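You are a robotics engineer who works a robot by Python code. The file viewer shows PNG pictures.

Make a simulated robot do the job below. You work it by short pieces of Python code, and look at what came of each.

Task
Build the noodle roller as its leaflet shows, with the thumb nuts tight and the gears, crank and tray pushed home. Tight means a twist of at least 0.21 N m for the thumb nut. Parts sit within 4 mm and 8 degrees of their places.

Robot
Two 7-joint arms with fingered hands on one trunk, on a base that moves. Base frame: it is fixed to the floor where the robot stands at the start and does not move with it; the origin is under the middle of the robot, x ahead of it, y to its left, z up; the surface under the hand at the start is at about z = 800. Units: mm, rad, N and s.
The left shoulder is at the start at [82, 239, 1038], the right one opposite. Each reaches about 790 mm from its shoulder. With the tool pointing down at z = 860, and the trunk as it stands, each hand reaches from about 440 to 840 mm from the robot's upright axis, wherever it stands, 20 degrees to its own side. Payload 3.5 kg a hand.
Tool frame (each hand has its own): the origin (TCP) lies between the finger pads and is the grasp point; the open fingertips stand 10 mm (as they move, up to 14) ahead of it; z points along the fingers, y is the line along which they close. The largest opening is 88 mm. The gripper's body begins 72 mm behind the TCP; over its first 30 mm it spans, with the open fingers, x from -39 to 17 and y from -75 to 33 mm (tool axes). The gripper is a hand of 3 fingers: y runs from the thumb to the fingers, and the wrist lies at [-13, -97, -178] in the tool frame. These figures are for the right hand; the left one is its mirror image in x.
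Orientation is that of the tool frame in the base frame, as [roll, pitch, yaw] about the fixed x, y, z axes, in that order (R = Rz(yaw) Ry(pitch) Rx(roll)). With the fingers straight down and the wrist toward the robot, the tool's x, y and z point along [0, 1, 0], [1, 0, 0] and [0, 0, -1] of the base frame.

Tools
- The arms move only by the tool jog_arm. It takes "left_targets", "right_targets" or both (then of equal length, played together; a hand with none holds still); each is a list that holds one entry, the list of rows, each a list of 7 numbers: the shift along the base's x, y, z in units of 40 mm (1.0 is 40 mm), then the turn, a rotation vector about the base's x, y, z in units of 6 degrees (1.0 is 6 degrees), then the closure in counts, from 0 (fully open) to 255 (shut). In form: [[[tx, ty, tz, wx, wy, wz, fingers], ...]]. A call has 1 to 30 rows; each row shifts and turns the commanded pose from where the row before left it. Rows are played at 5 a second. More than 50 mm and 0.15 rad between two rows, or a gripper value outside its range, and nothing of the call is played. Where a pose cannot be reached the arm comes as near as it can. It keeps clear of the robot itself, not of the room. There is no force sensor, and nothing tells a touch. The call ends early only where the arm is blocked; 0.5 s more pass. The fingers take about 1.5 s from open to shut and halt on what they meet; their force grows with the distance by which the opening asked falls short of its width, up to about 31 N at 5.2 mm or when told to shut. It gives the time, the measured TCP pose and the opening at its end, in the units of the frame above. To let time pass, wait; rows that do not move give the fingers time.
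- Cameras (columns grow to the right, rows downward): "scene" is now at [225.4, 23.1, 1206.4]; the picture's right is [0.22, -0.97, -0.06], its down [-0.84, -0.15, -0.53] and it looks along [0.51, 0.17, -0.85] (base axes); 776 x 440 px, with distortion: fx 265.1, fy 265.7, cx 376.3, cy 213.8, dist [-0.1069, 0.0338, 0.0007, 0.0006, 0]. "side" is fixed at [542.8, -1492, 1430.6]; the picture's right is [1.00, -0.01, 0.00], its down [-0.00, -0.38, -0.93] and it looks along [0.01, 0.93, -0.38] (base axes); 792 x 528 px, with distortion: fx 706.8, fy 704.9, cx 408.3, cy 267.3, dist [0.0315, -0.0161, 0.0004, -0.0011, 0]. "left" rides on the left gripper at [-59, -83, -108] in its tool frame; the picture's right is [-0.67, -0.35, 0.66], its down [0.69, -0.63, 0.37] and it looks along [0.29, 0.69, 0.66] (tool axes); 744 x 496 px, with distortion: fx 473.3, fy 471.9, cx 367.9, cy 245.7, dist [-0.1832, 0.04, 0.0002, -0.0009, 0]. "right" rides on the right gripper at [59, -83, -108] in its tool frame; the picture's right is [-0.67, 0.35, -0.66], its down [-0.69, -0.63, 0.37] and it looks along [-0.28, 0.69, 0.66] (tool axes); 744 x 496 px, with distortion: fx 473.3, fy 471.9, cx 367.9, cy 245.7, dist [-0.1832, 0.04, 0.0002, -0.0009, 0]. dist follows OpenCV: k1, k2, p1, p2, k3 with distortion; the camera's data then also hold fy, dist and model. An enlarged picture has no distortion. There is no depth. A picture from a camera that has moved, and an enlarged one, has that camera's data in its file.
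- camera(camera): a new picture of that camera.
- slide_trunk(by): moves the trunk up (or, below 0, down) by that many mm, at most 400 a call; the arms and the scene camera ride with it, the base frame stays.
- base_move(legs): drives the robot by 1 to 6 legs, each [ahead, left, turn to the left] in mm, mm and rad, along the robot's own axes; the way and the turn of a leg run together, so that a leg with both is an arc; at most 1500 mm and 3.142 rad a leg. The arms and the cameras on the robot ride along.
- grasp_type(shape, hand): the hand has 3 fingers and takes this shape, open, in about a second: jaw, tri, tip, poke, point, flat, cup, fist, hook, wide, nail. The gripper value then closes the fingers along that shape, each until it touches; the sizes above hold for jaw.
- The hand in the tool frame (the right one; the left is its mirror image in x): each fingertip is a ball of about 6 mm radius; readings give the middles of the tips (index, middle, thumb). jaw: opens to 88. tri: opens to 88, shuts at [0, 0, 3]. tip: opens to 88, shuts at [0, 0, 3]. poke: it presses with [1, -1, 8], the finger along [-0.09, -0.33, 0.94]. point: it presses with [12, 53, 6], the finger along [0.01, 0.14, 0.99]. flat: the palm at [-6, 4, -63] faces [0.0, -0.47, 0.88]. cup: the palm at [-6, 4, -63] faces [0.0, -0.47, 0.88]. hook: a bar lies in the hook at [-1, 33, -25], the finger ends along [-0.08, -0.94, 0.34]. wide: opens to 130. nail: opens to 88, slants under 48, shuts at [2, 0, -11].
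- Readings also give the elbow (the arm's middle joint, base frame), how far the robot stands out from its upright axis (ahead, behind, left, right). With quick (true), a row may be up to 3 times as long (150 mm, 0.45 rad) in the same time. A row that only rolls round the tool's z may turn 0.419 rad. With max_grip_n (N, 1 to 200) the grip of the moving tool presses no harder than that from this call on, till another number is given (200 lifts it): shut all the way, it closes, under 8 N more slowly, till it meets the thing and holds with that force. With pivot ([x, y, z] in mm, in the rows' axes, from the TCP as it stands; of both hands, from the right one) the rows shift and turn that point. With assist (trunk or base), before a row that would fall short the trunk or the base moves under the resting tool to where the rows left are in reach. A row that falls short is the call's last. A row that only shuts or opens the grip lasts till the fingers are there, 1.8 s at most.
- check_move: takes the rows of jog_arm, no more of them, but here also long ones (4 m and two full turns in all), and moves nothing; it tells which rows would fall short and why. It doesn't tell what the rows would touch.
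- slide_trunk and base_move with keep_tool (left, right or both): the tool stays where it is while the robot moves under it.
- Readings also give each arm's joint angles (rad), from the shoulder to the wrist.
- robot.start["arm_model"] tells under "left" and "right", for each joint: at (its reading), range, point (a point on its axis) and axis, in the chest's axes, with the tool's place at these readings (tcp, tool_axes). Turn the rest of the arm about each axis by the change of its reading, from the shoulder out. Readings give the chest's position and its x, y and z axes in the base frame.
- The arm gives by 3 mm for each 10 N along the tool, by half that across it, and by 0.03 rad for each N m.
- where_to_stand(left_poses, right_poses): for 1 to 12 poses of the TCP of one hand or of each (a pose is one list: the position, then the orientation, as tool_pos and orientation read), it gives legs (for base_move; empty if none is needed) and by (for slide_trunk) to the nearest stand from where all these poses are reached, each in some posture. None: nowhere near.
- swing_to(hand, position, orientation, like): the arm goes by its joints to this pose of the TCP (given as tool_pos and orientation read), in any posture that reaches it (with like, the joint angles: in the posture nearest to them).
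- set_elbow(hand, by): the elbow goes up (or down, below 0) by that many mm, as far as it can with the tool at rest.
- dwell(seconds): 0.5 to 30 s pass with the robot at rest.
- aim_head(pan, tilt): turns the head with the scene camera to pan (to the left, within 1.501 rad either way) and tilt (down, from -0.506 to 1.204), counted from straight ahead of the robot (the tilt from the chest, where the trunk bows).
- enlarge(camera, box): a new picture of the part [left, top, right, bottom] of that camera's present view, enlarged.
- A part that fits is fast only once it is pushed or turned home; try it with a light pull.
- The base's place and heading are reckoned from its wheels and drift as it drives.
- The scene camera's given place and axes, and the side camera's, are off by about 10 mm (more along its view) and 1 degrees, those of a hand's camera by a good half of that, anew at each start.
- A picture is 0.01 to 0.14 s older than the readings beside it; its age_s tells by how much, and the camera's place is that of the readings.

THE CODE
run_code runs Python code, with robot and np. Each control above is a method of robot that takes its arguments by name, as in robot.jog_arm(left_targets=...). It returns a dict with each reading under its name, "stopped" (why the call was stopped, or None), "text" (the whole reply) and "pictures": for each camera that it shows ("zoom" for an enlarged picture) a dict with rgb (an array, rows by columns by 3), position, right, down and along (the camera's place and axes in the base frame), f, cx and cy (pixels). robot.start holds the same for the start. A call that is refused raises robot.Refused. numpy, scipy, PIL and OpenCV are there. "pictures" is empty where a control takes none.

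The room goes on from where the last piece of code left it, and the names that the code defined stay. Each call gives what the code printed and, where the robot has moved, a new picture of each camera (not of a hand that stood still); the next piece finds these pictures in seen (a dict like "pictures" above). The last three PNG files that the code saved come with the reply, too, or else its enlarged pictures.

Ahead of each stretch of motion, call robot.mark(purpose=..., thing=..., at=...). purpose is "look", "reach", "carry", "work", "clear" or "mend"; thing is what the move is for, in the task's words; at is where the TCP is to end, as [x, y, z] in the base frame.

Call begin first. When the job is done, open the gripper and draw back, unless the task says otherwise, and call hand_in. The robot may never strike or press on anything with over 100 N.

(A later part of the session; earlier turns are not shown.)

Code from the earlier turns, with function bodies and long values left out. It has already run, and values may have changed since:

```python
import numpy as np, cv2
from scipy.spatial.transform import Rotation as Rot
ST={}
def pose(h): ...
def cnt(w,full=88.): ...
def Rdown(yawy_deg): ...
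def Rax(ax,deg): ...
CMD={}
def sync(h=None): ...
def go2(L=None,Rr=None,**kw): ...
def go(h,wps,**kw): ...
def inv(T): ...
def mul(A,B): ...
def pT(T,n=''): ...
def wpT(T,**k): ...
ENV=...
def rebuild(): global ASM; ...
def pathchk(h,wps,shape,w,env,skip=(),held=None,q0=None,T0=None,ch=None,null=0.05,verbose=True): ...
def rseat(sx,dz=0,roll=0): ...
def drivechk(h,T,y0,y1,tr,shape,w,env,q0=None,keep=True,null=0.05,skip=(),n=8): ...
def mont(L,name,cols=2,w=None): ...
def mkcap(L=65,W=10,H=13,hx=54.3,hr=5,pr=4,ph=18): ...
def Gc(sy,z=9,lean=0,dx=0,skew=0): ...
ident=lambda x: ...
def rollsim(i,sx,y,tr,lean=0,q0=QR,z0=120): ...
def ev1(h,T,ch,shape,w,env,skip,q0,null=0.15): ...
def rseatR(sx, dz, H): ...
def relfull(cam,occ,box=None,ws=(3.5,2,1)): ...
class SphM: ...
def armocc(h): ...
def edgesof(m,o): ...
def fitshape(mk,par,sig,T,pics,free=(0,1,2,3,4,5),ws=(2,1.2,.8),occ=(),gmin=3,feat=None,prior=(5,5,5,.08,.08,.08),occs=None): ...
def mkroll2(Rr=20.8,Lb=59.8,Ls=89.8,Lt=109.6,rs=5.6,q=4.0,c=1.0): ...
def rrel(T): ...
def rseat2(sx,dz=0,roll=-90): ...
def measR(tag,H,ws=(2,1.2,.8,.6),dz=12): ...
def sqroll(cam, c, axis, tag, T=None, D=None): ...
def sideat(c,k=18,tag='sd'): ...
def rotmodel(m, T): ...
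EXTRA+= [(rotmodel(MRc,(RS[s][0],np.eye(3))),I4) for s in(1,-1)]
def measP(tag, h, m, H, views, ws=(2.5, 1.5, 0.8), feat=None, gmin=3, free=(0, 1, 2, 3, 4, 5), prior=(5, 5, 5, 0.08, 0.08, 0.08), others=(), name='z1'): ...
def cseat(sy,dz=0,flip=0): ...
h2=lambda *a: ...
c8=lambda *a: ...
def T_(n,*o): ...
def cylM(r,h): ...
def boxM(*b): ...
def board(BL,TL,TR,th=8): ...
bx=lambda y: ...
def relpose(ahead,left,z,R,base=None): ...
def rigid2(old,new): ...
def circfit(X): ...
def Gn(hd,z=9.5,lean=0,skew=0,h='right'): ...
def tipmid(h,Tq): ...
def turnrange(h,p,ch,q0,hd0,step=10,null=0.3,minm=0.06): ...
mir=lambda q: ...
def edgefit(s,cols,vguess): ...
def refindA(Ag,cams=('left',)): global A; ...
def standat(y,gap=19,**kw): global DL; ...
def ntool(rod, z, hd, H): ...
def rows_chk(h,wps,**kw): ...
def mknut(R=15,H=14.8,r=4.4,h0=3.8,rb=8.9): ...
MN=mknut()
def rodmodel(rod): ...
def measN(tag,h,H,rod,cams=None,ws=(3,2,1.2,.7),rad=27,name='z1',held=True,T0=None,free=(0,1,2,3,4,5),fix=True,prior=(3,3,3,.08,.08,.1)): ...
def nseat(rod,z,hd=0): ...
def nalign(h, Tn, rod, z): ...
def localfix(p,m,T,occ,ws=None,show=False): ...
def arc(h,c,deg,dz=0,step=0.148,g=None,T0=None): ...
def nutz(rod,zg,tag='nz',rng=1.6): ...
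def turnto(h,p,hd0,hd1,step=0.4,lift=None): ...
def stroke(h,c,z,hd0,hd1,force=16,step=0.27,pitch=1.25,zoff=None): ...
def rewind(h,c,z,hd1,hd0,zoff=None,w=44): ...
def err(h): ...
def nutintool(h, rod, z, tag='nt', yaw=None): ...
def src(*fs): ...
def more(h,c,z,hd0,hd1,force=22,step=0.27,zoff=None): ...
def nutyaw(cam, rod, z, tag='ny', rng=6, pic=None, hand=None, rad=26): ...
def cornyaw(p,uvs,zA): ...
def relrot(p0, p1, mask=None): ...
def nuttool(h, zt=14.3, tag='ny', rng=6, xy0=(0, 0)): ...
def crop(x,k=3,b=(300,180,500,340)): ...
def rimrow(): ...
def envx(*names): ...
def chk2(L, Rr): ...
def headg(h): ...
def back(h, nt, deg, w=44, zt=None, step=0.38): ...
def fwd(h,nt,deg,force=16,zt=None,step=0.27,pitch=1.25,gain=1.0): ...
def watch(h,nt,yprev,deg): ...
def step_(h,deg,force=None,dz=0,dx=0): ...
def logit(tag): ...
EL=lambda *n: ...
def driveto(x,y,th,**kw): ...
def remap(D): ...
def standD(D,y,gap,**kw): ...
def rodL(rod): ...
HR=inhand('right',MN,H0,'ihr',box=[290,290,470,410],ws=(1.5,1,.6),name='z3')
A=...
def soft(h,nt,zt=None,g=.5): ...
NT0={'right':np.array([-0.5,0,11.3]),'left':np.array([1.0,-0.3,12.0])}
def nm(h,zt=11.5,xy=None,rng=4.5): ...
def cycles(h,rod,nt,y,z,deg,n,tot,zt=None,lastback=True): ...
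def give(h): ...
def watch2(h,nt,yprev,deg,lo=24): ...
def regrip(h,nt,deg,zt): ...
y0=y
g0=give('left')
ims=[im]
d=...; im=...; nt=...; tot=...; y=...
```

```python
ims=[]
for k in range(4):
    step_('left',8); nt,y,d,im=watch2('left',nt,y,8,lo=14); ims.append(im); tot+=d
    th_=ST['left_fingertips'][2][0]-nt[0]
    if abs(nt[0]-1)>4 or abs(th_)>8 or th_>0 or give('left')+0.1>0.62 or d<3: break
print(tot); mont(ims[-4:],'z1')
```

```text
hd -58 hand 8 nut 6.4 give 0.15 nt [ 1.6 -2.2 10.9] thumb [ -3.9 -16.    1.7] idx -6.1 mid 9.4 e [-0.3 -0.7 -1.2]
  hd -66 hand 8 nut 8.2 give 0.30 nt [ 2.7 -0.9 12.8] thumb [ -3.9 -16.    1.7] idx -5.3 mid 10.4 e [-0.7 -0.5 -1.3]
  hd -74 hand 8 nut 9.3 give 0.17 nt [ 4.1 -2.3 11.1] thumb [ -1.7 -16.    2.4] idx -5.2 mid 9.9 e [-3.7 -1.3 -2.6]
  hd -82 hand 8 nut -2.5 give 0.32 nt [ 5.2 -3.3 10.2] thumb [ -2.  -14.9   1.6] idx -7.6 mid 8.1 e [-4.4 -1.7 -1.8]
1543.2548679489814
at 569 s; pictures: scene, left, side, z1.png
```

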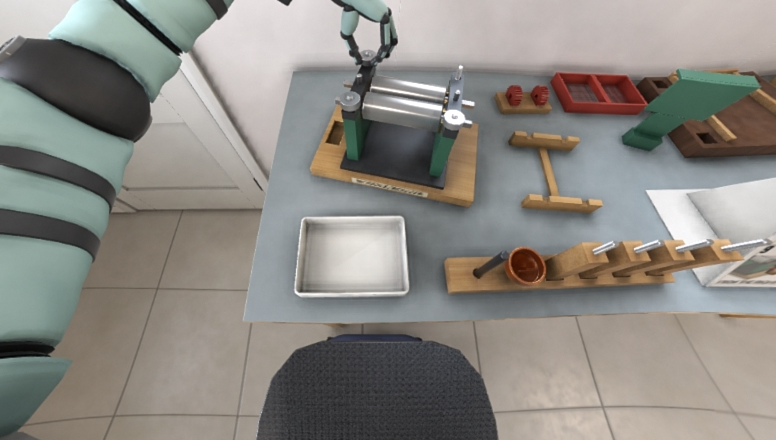

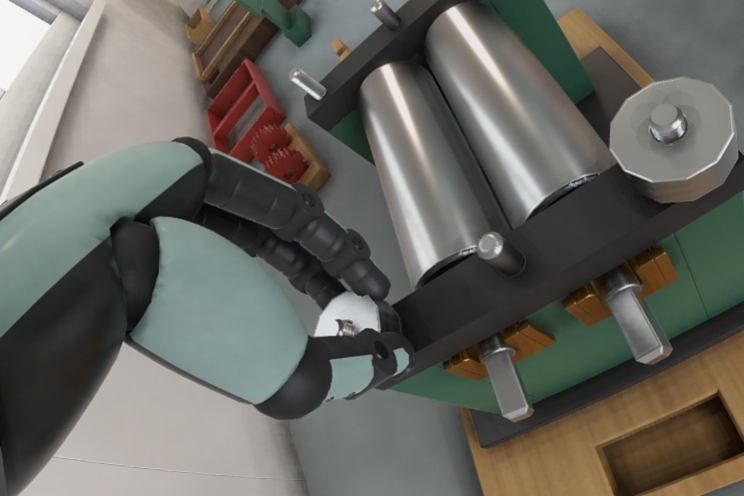

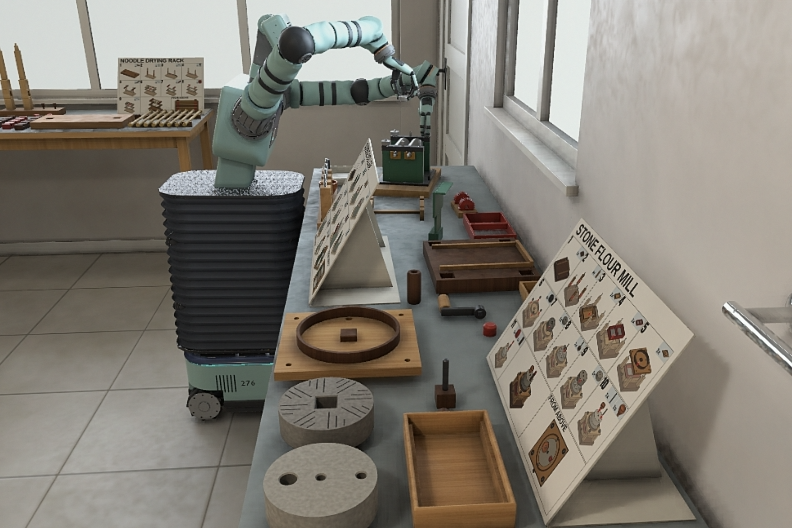

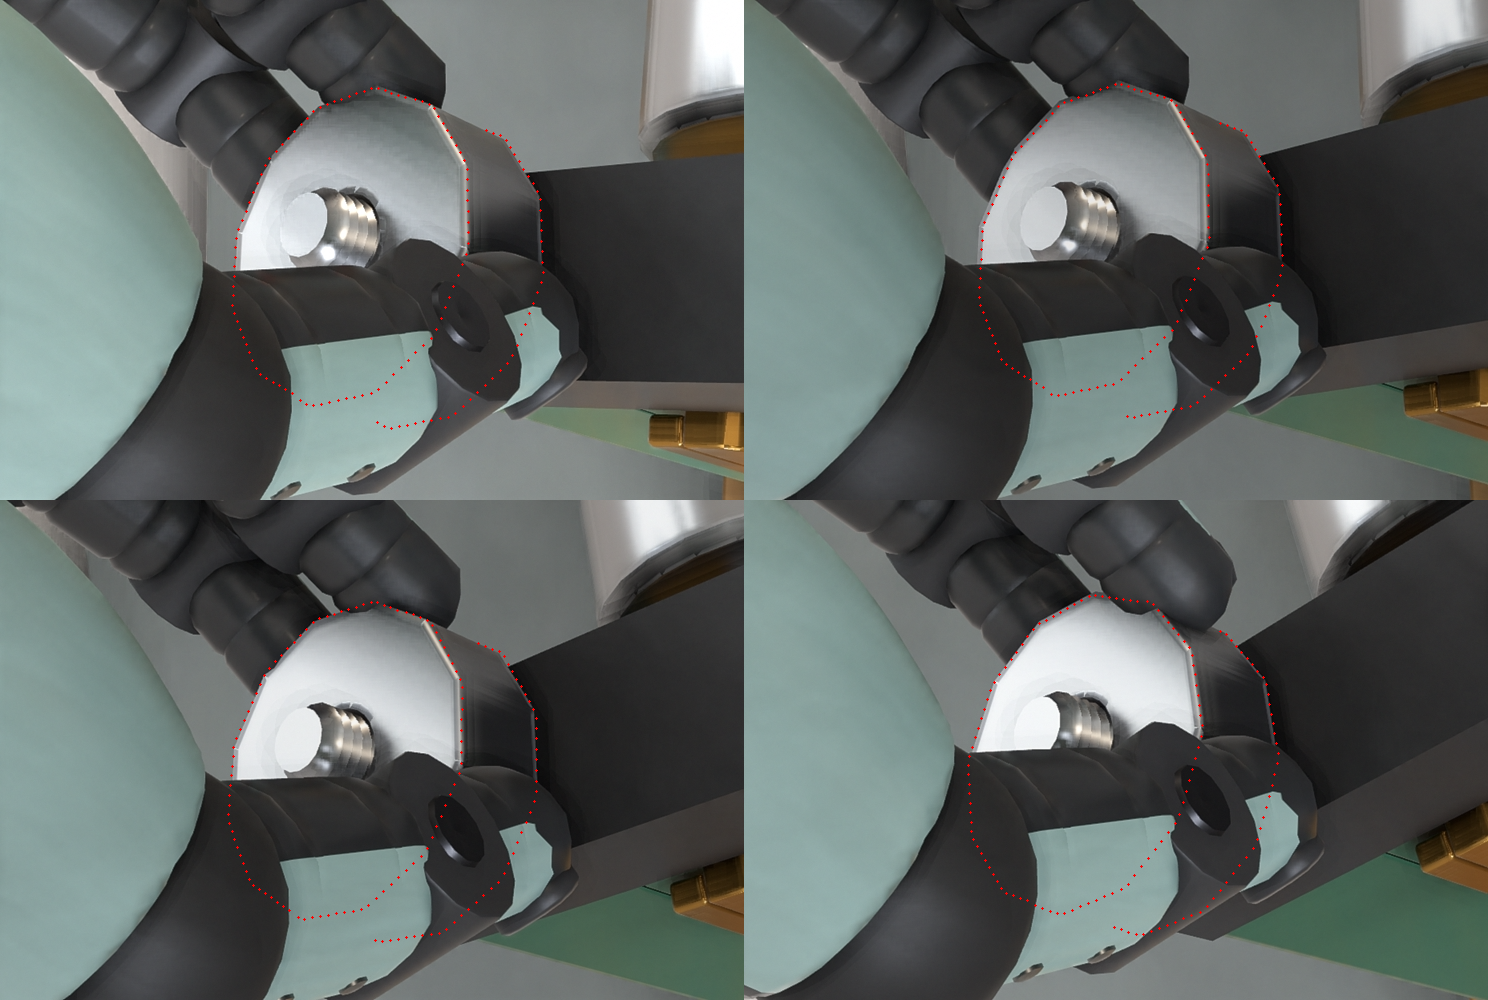

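```python
e=pose('left')[0]-CMD['left'][0]
regrip('left',np.array([1.8,-1.2,11.0]),62,11.2); y0=y; nt,y,im=nm('left'); g0=give('left'); print(nt,y0,y,'give',g0,(pose('left')[0]-CMD['left'][0]).round(1)); ims=[im]
z,im1=nutz('BL',115.2); ims.append(im1); mont(ims,'z1')
```

```text
[-1.727 -0.705 11.516] 9.553457720601932 10.344165198761761 give 0.023778397229237514 [-0.1  1.5 -2.7]
   nut z 115.05 gap -0.25
at 572 s; pictures: scene, left, side, z1.png
```

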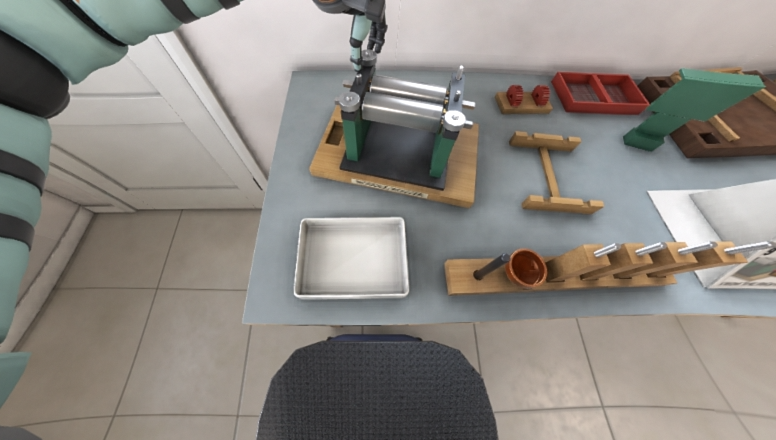

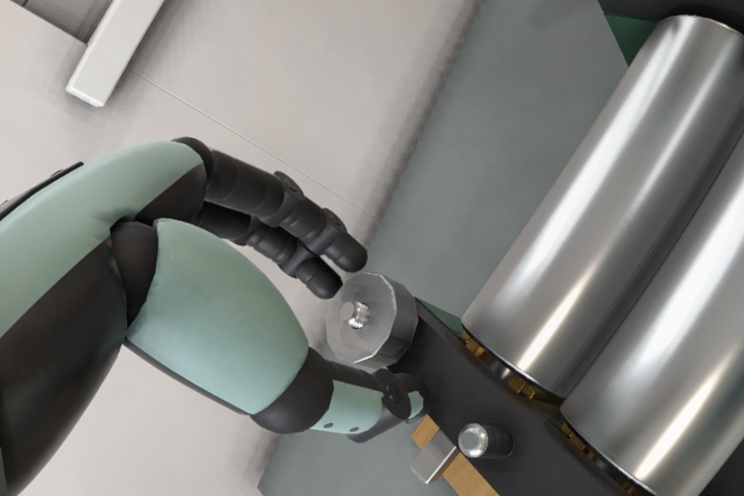

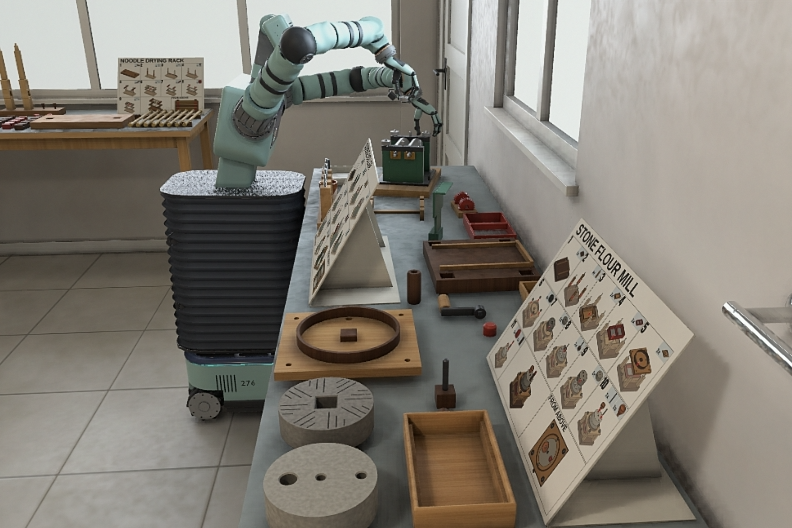

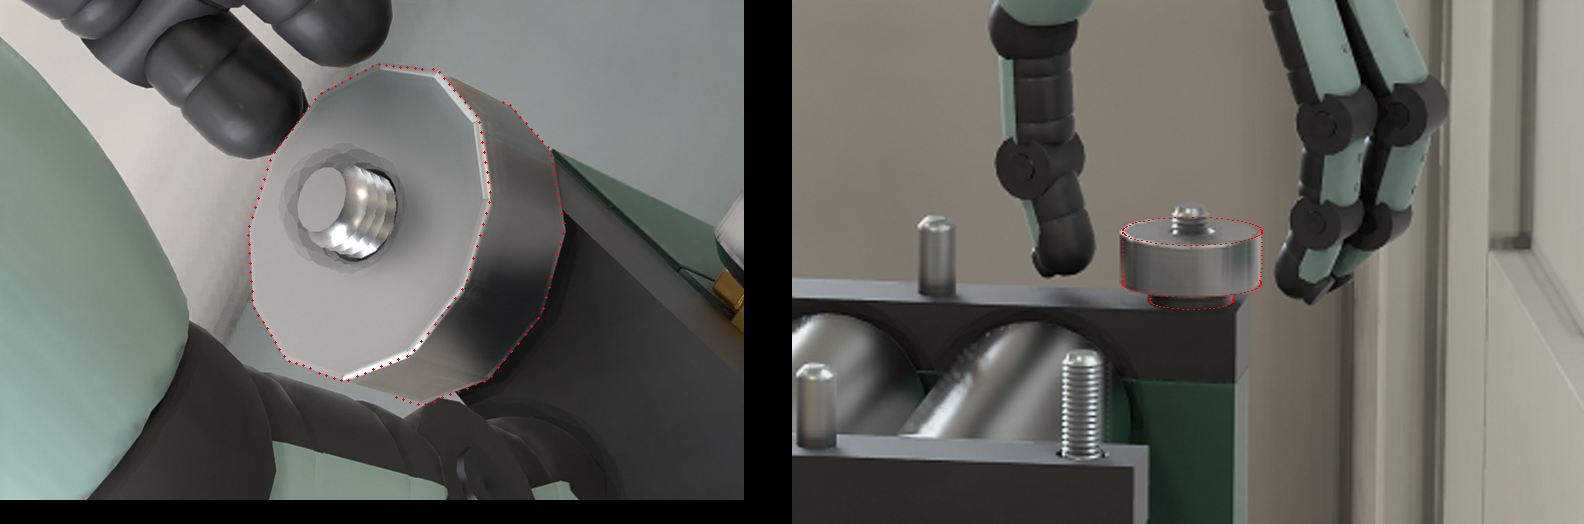

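```python
r=fwd('left',np.array([0.2,-0.5,11.5]),30,force=200,zt=10.6,pitch=0,step=.18); nt,y,d,im=watch2('left',nt,y,30,lo=33); tot+=d; ims=[im]
mont(ims,'z1')
```

```text
hd -50 hand 30 nut 1.3 give -0.46 nt [ 4.8 -0.8 11.4] thumb [-7.4 -4.6 -0.8] idx -7.5 mid 9.4 e [-4.2 -6.5 -2.4]
at 575 s; pictures: scene, left, side, z1.png
```

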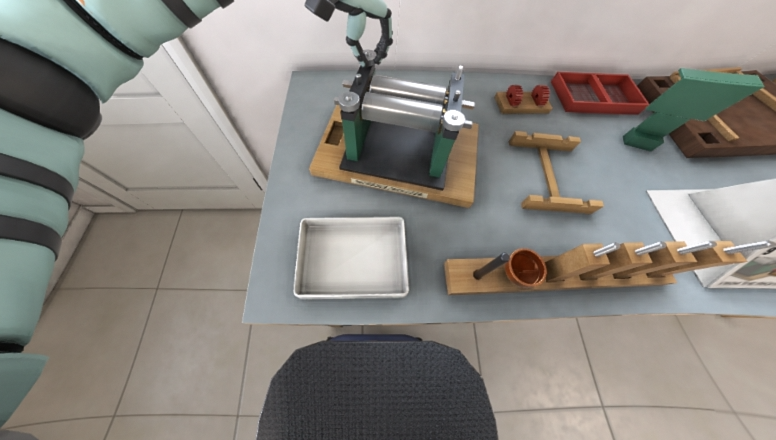

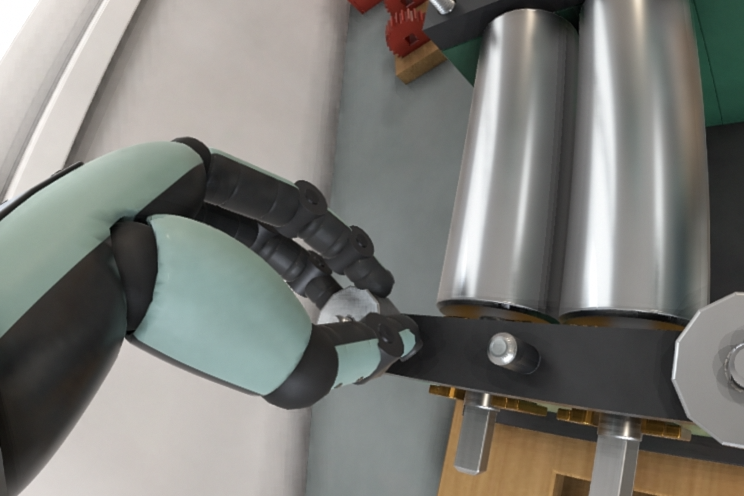

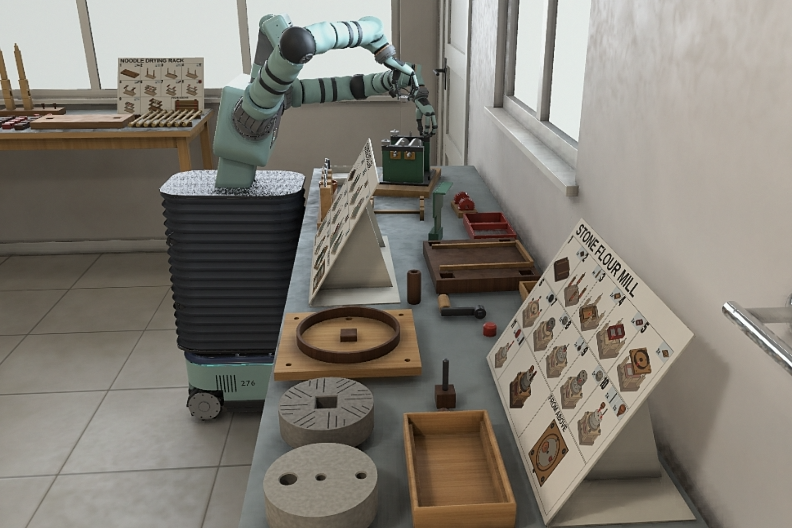

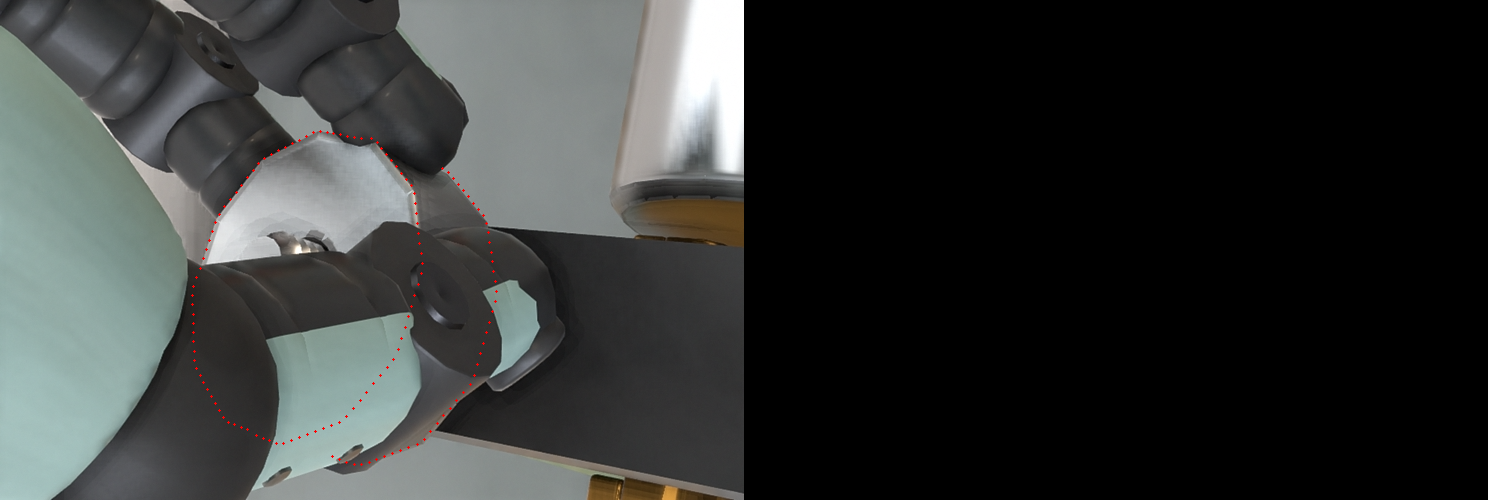

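```python
robot.mark(purpose='clear',thing='thumb nut',at=[545.0,1020.0,1025.0])
p,R=CMD['left']; e=pose('left')[0]-p
r=go('left',[dict(p=p+[e[0]*.6,e[1]*.6,5],v=40,g=cnt(22)),dict(p=p+[e[0]*.6,e[1]*.6,15],v=40,g=cnt(40)),dict(p=p+[0,0,40],v=24,g=cnt(42))],max_grip_n=16,quiet=True); print(give('left'))
nt,y,im=nm('left',zt=50,rng=6); z,im1=nutz('BL',115.1); print(nt,y); yBL=y; mont([im,im1],'z1')
EXTRA.append((MN,mul(inv(A),nseat('BL',115.05,y)))); rebuild()
sync(); Th=ntool('BR',143,392,HR); pB=nseat('BR',117)[0]+[0,0,12]
RLo=Rax([0,1,0],-15)@Rdown(-92)
wL=[dict(p=np.array([548,1000,1025.]),R=RLo,v=25,w=.14)]
wR=[dict(p=Th[0]+[-10,-15,50],R=Rdown(380),v=25,w=.14),dict(p=Th[0]+[0,0,14],R=Th[1],v=20,w=.14),dict(p=Th[0],v=14)]
pathchk('left',wL,'jaw',42,ENV); pathchk('right',wR+[dict(p=pB)]+turnto('right',pB,392,232,.5),'jaw',30,envx('table')); chk2(wL,wR+[dict(p=pB)]+turnto('right',pB,392,232,.4)); print(RLo[:,2])
```

```text
-0.2855180036147142
   nut z 115.05 gap -0.25
[ 1.133  0.155 51.925] 9.592949195890082
  wp 0 [ 548. 1000. 1025.] (29.7, 'asm', 'itip')  m 0.46 e 0 [ 1.62  0.89 -0.69  1.24  2.41 -1.85 -0.49] [ 281. 1197. 1073.]
  wp 0 [ 535.  720. 1039.] (64.5, 'asm', 'itip')  m 0.33 e 0 [ 2.33  1.21 -1.73  1.83 -1.91  1.24 -2.54] [ 306.  426. 1228.]
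  wp 1 [ 545.  735. 1003.] (31.0, 'asm', 'mtip')  m 0.27 e 0 [ 2.22  1.17 -1.7   1.79 -1.83  1.1  -2.73] [ 323.  431. 1206.]
  wp 2 [545. 735. 989.] (18.9, 'asm', 'mtip')  m 0.31 e 0 [ 2.19  1.17 -1.71  1.8  -1.86  1.07 -2.69] [ 326.  430. 1200.]
  wp 3 [549. 734. 961.] (6.2, 'asm', 'itip')  m 0.34 e 0 [ 2.14  1.16 -1.72  1.82 -1.91  1.02 -2.64] [ 332.  430. 1189.]
  wp 4 [549. 734. 961.] (5.7, 'asm', 'ttip')  m 0.49 e 0 [ 2.23  1.07 -1.8   1.86 -2.17  1.29 -2.1 ] [ 337.  458. 1206.]
  wp 5 [549. 734. 961.] (5.7, 'asm', 'ttip')  m 0.64 e 0 [ 2.29  0.92 -1.86  1.77 -2.22  1.6  -1.8 ] [ 345.  504. 1220.]
  wp 6 [549. 734. 961.] (5.7, 'asm', 'ttip')  m 0.64 e 0 [ 2.33  0.76 -1.92  1.58 -2.15  1.87 -1.6 ] [ 350.  552. 1224.]
  wp 7 [549. 734. 961.] (6.1, 'asm', 'itip')  m 0.57 e 0 [ 2.33  0.61 -1.99  1.32 -2.04  2.11 -1.47] [ 354.  596. 1216.]
  wp 8 [549. 734. 961.] (7.8, 'asm', 'itip')  m 0.47 e 0 [ 2.3   0.47 -2.1   1.02 -1.93  2.36 -1.4 ] [ 356.  632. 1197.]
  wp 9 [549. 734. 961.] (4.7, 'asm', 'mtip')  m 0.19 e 0 [ 2.24  0.35 -2.27  0.69 -1.85  2.68 -1.42] [ 360.  661. 1169.]
every row is in reach
left fingertips at the last pose, as now bent (base frame): [[543.0, 975.0, 1020.0], [556.0, 973.0, 1024.0], [549.0, 1027.0, 1022.0]]
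right fingertips at the last pose, as now bent (base frame): [[544.0, 723.0, 958.0], [530.0, 729.0, 958.0], [557.0, 749.0, 959.0]]
[ 0.259  0.    -0.966]
at 576 s; pictures: scene, left, side, z1.png
```

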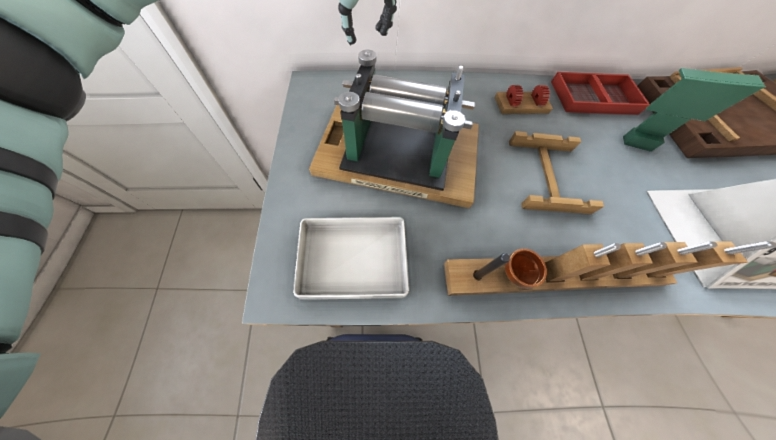

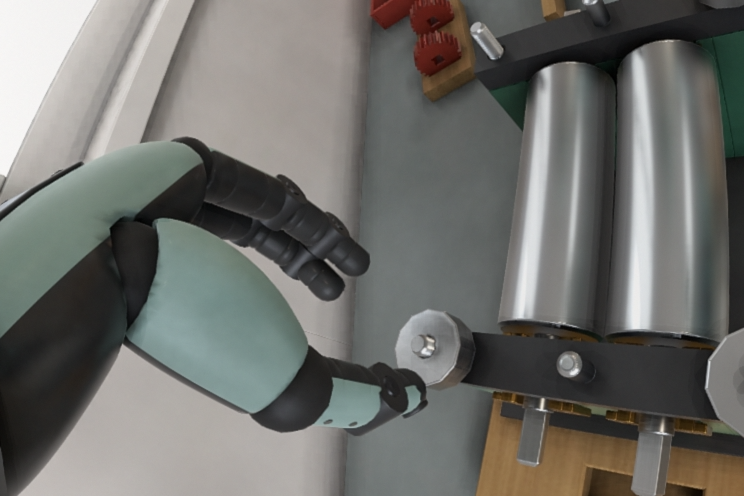

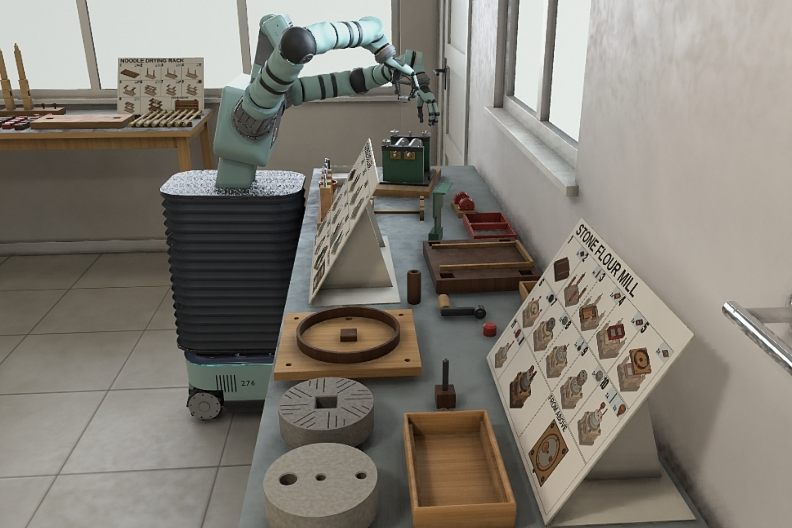

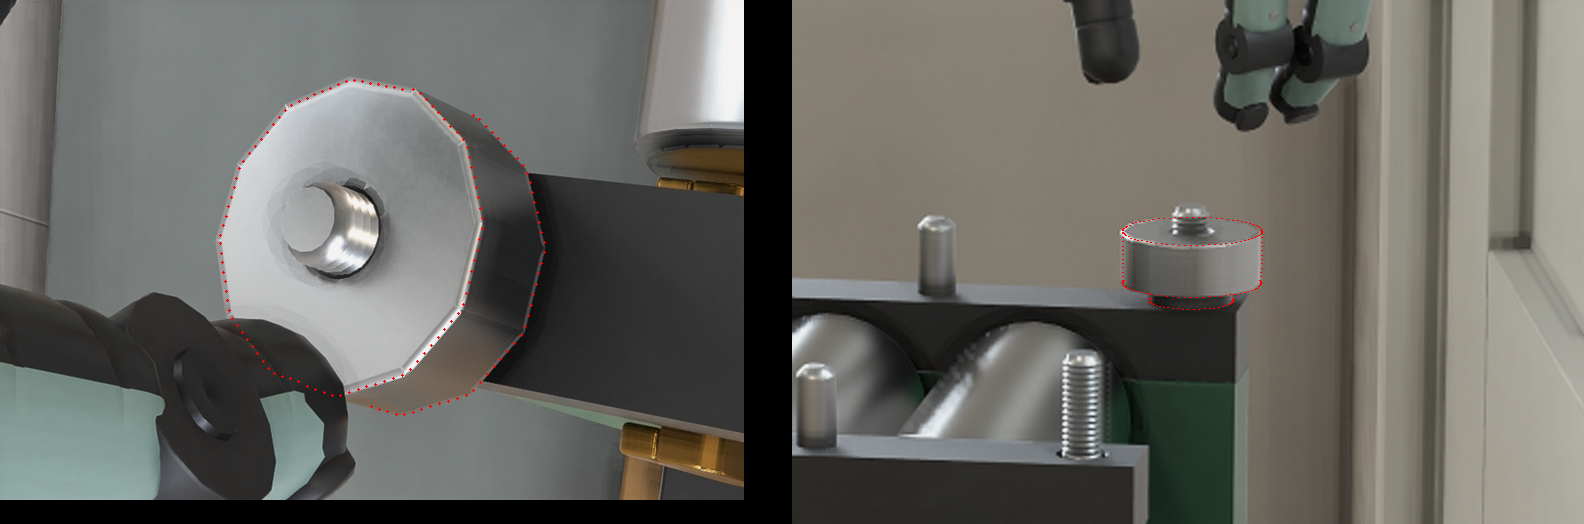

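```python
robot.mark(purpose='carry',thing='thumb nut',at=[float(x) for x in pB])
r=go2(L=wL,Rr=wR,quiet=True); err('right')
Tn,HR=measN('m1','right',HR,'BR')
```

```text
t 578.4 meas-cmd [-0.4  0.5  0.7] [ 0.08 -0.18 -0.08] tips [[5.1, 12.4, 2.9], [-9.9, 15.8, 3.4], [-0.3, -15.3, 2.3]] q [ 2.27  1.18 -1.8   1.82 -1.81  1.01 -2.67]
  shape: [0.] ['m1_right n98 in0.70', 'm1_scene n115 in0.37', 'm1_left n160 in0.69', 'm1_side n141 in0.60']
   nut base rel. rod [ -0.59  -3.72 143.46] axis [2.1 1. ] yaw 66.7
at 578 s; pictures: scene, right, left, side, z1.png
```

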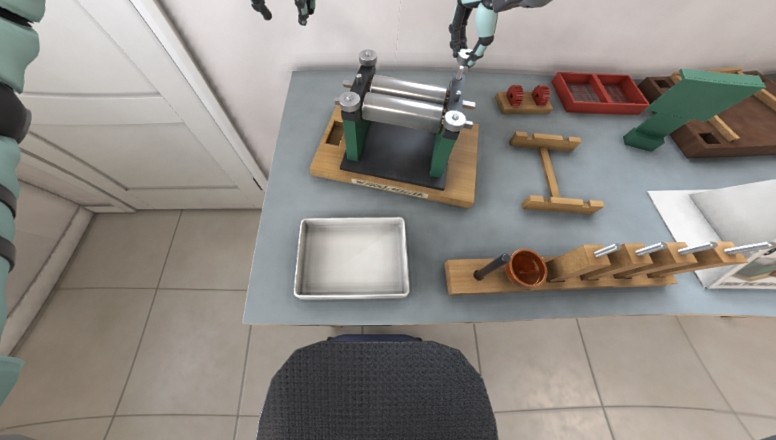

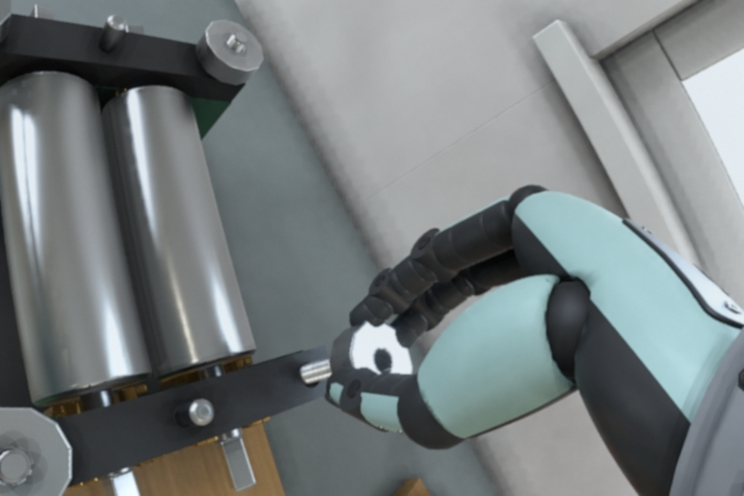

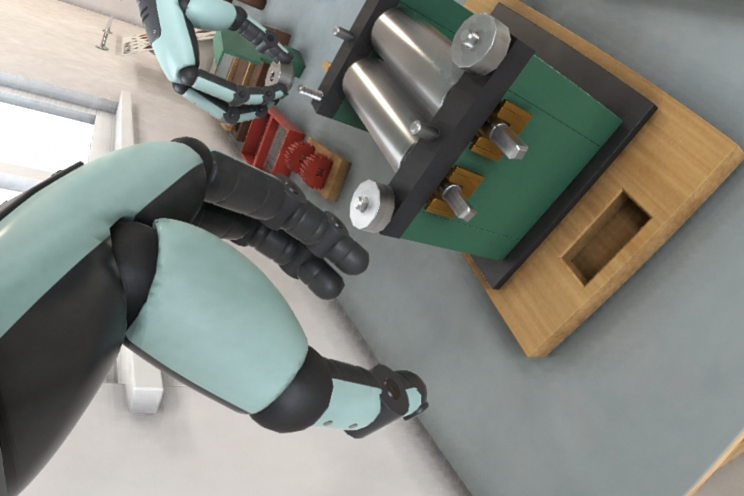

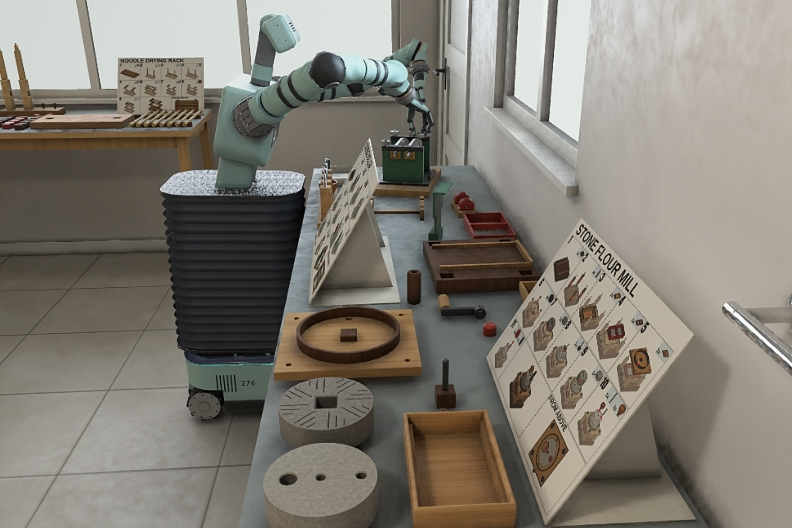

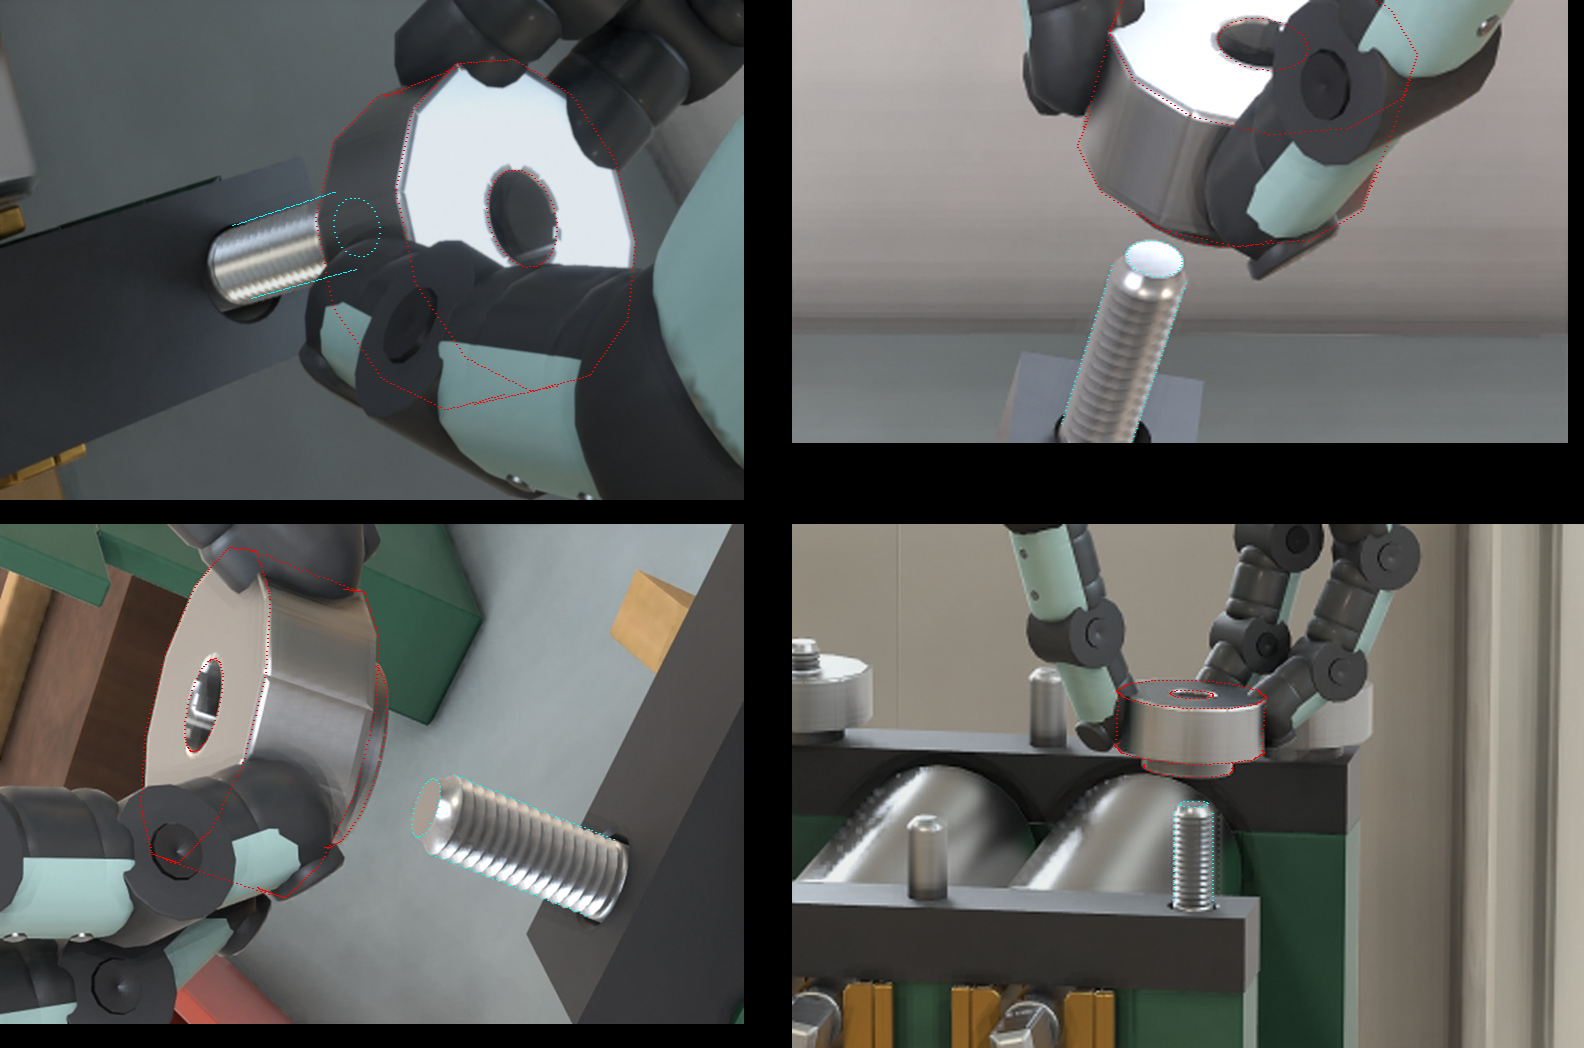

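```python
pT(HR,'in hand')
Tc=nalign('right',Tn,'BR',138.3)
r=go('right',[wpT(Tc,v=5)],quiet=True,max_grip_n=16); err('right')
Tn,HR=measN('m2','right',HR,'BR'); pT(HR,'in hand')
```

```text
in hand [-4.9  1.5 14. ] rpy deg [-178.2   -0.6   60.6]
   t 579.2 meas-cmd [ 0.3  2.2 -0.1] [-0.07 -0.09  0.06] tips [[5.1, 12.4, 2.9], [-9.9, 15.8, 3.4], [-0.3, -15.3, 2.3]] q [ 2.26  1.18 -1.81  1.85 -1.88  0.97 -2.59]
  shape: [0.] ['m2_right n101 in0.51', 'm2_scene n107 in0.56', 'm2_left n98 in0.29', 'm2_side n140 in0.59']
   nut base rel. rod [ -0.45   0.03 139.02] axis [-0.3  0.8] yaw 67.9
in hand [-4.9  2.1 14.1] rpy deg [-178.6   -1.6   59.4]
at 579 s; pictures: scene, right, side, z1.png
```

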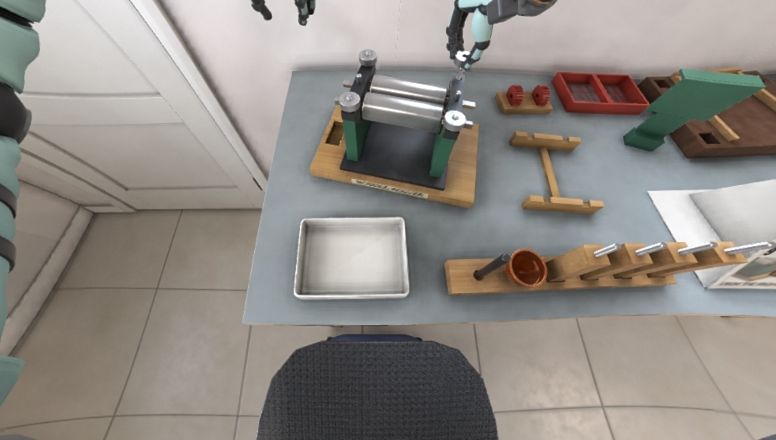

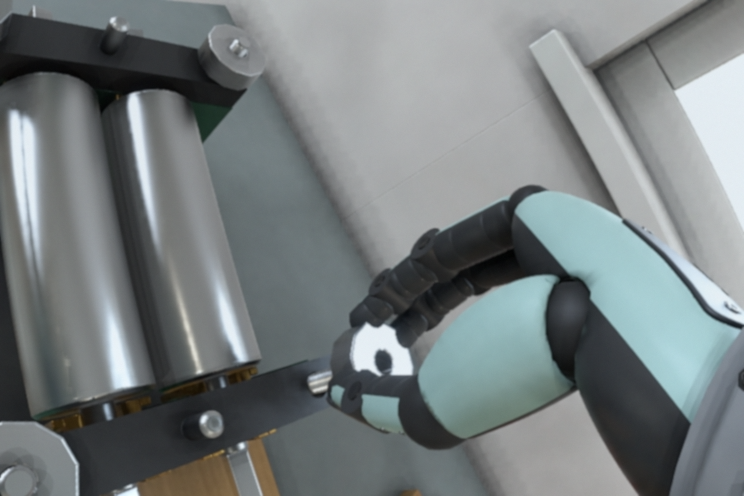

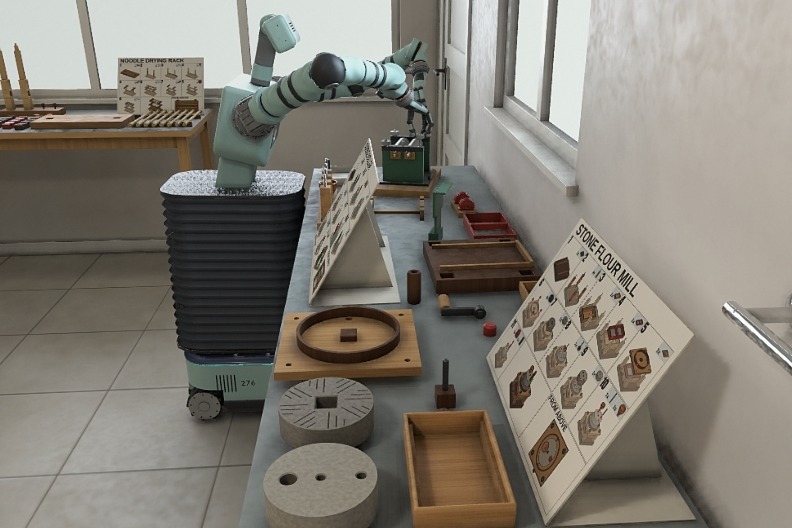

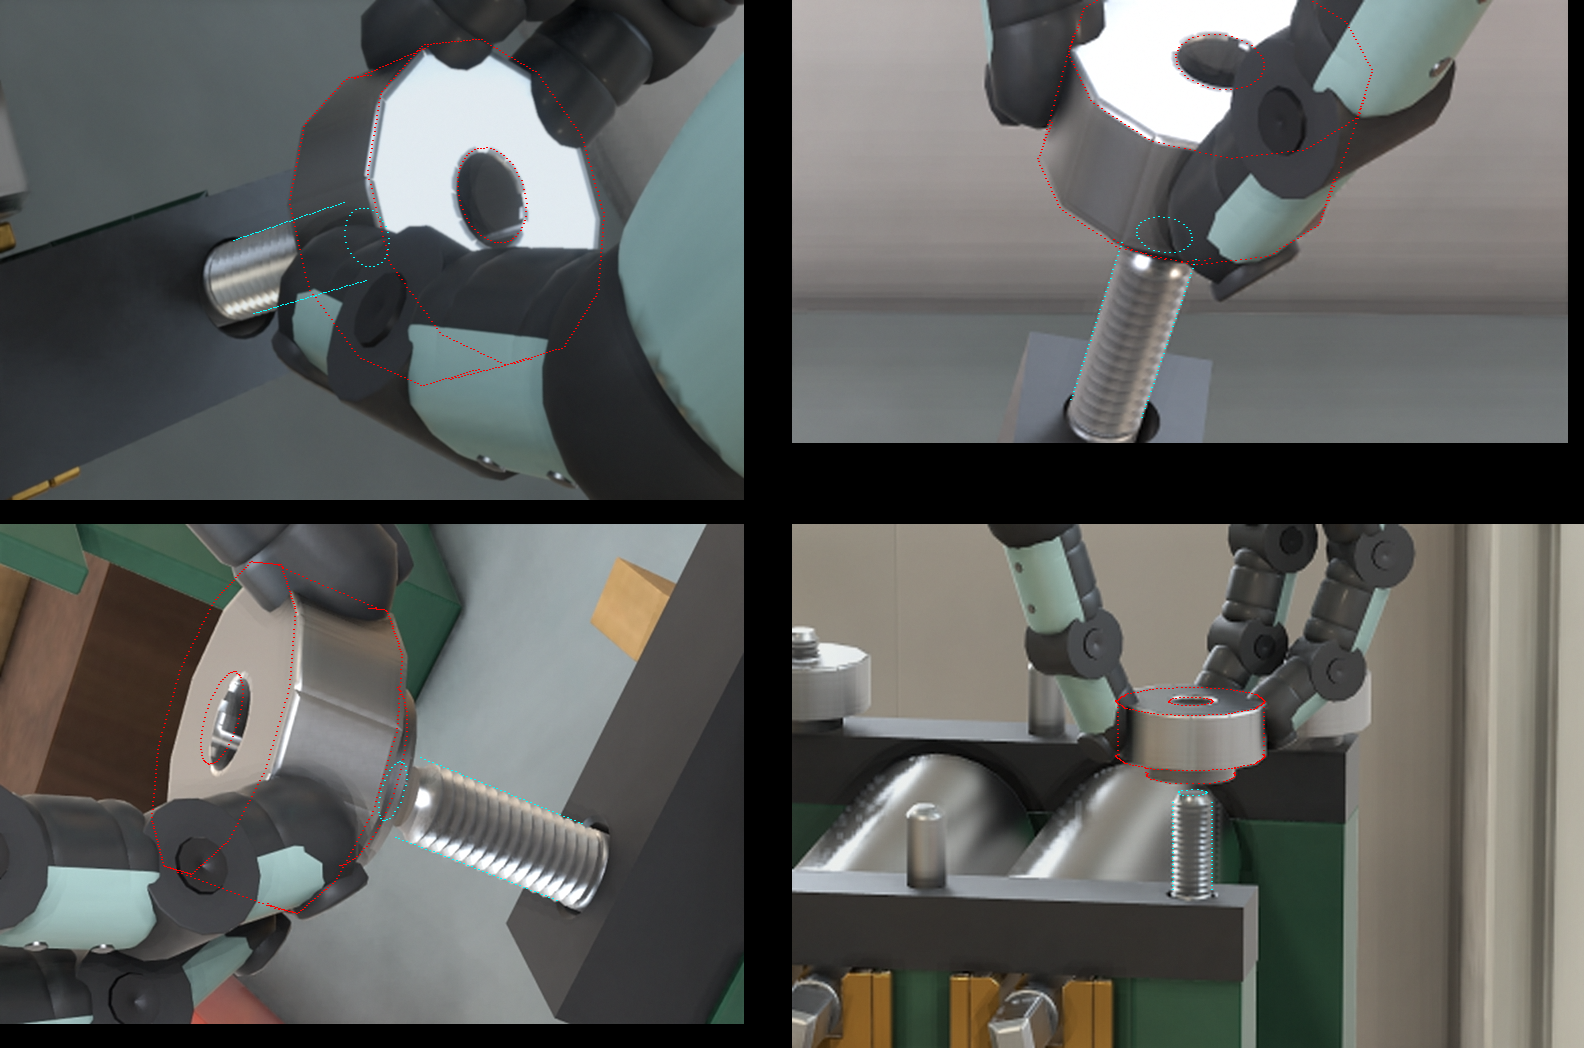

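```python
p=CMD['right'][0]+A[1]@np.array([.4,0,0])
r=go('right',[dict(p=p+[0,0,-7],v=2.5),dict(p=p+[0,0,-20],v=4.5)],quiet=True); err('right')
Tn,HR=measN('m3','right',HR,'BR',cams=('right','scene','side')); pT(HR,'in hand')
```

```text
t 580.7 meas-cmd [-0.8  2.1  2.5] [ 0.21 -0.32  0.01] tips [[5.1, 12.4, 2.9], [-10.6, 16.0, 2.2], [-0.3, -15.3, 2.3]] q [ 2.25  1.17 -1.84  1.87 -1.92  0.92 -2.52]
  shape: [0.] ['m3_right n95 in0.54', 'm3_scene n99 in0.68', 'm3_side n128 in0.44']
   nut base rel. rod [ -1.66  -1.04 120.68] axis [1.5 0.6] yaw 67.0
in hand [-5.3  1.1 14.5] rpy deg [-175.4   -2.6   60.2]
at 581 s; pictures: scene, right, side, z1.png
```

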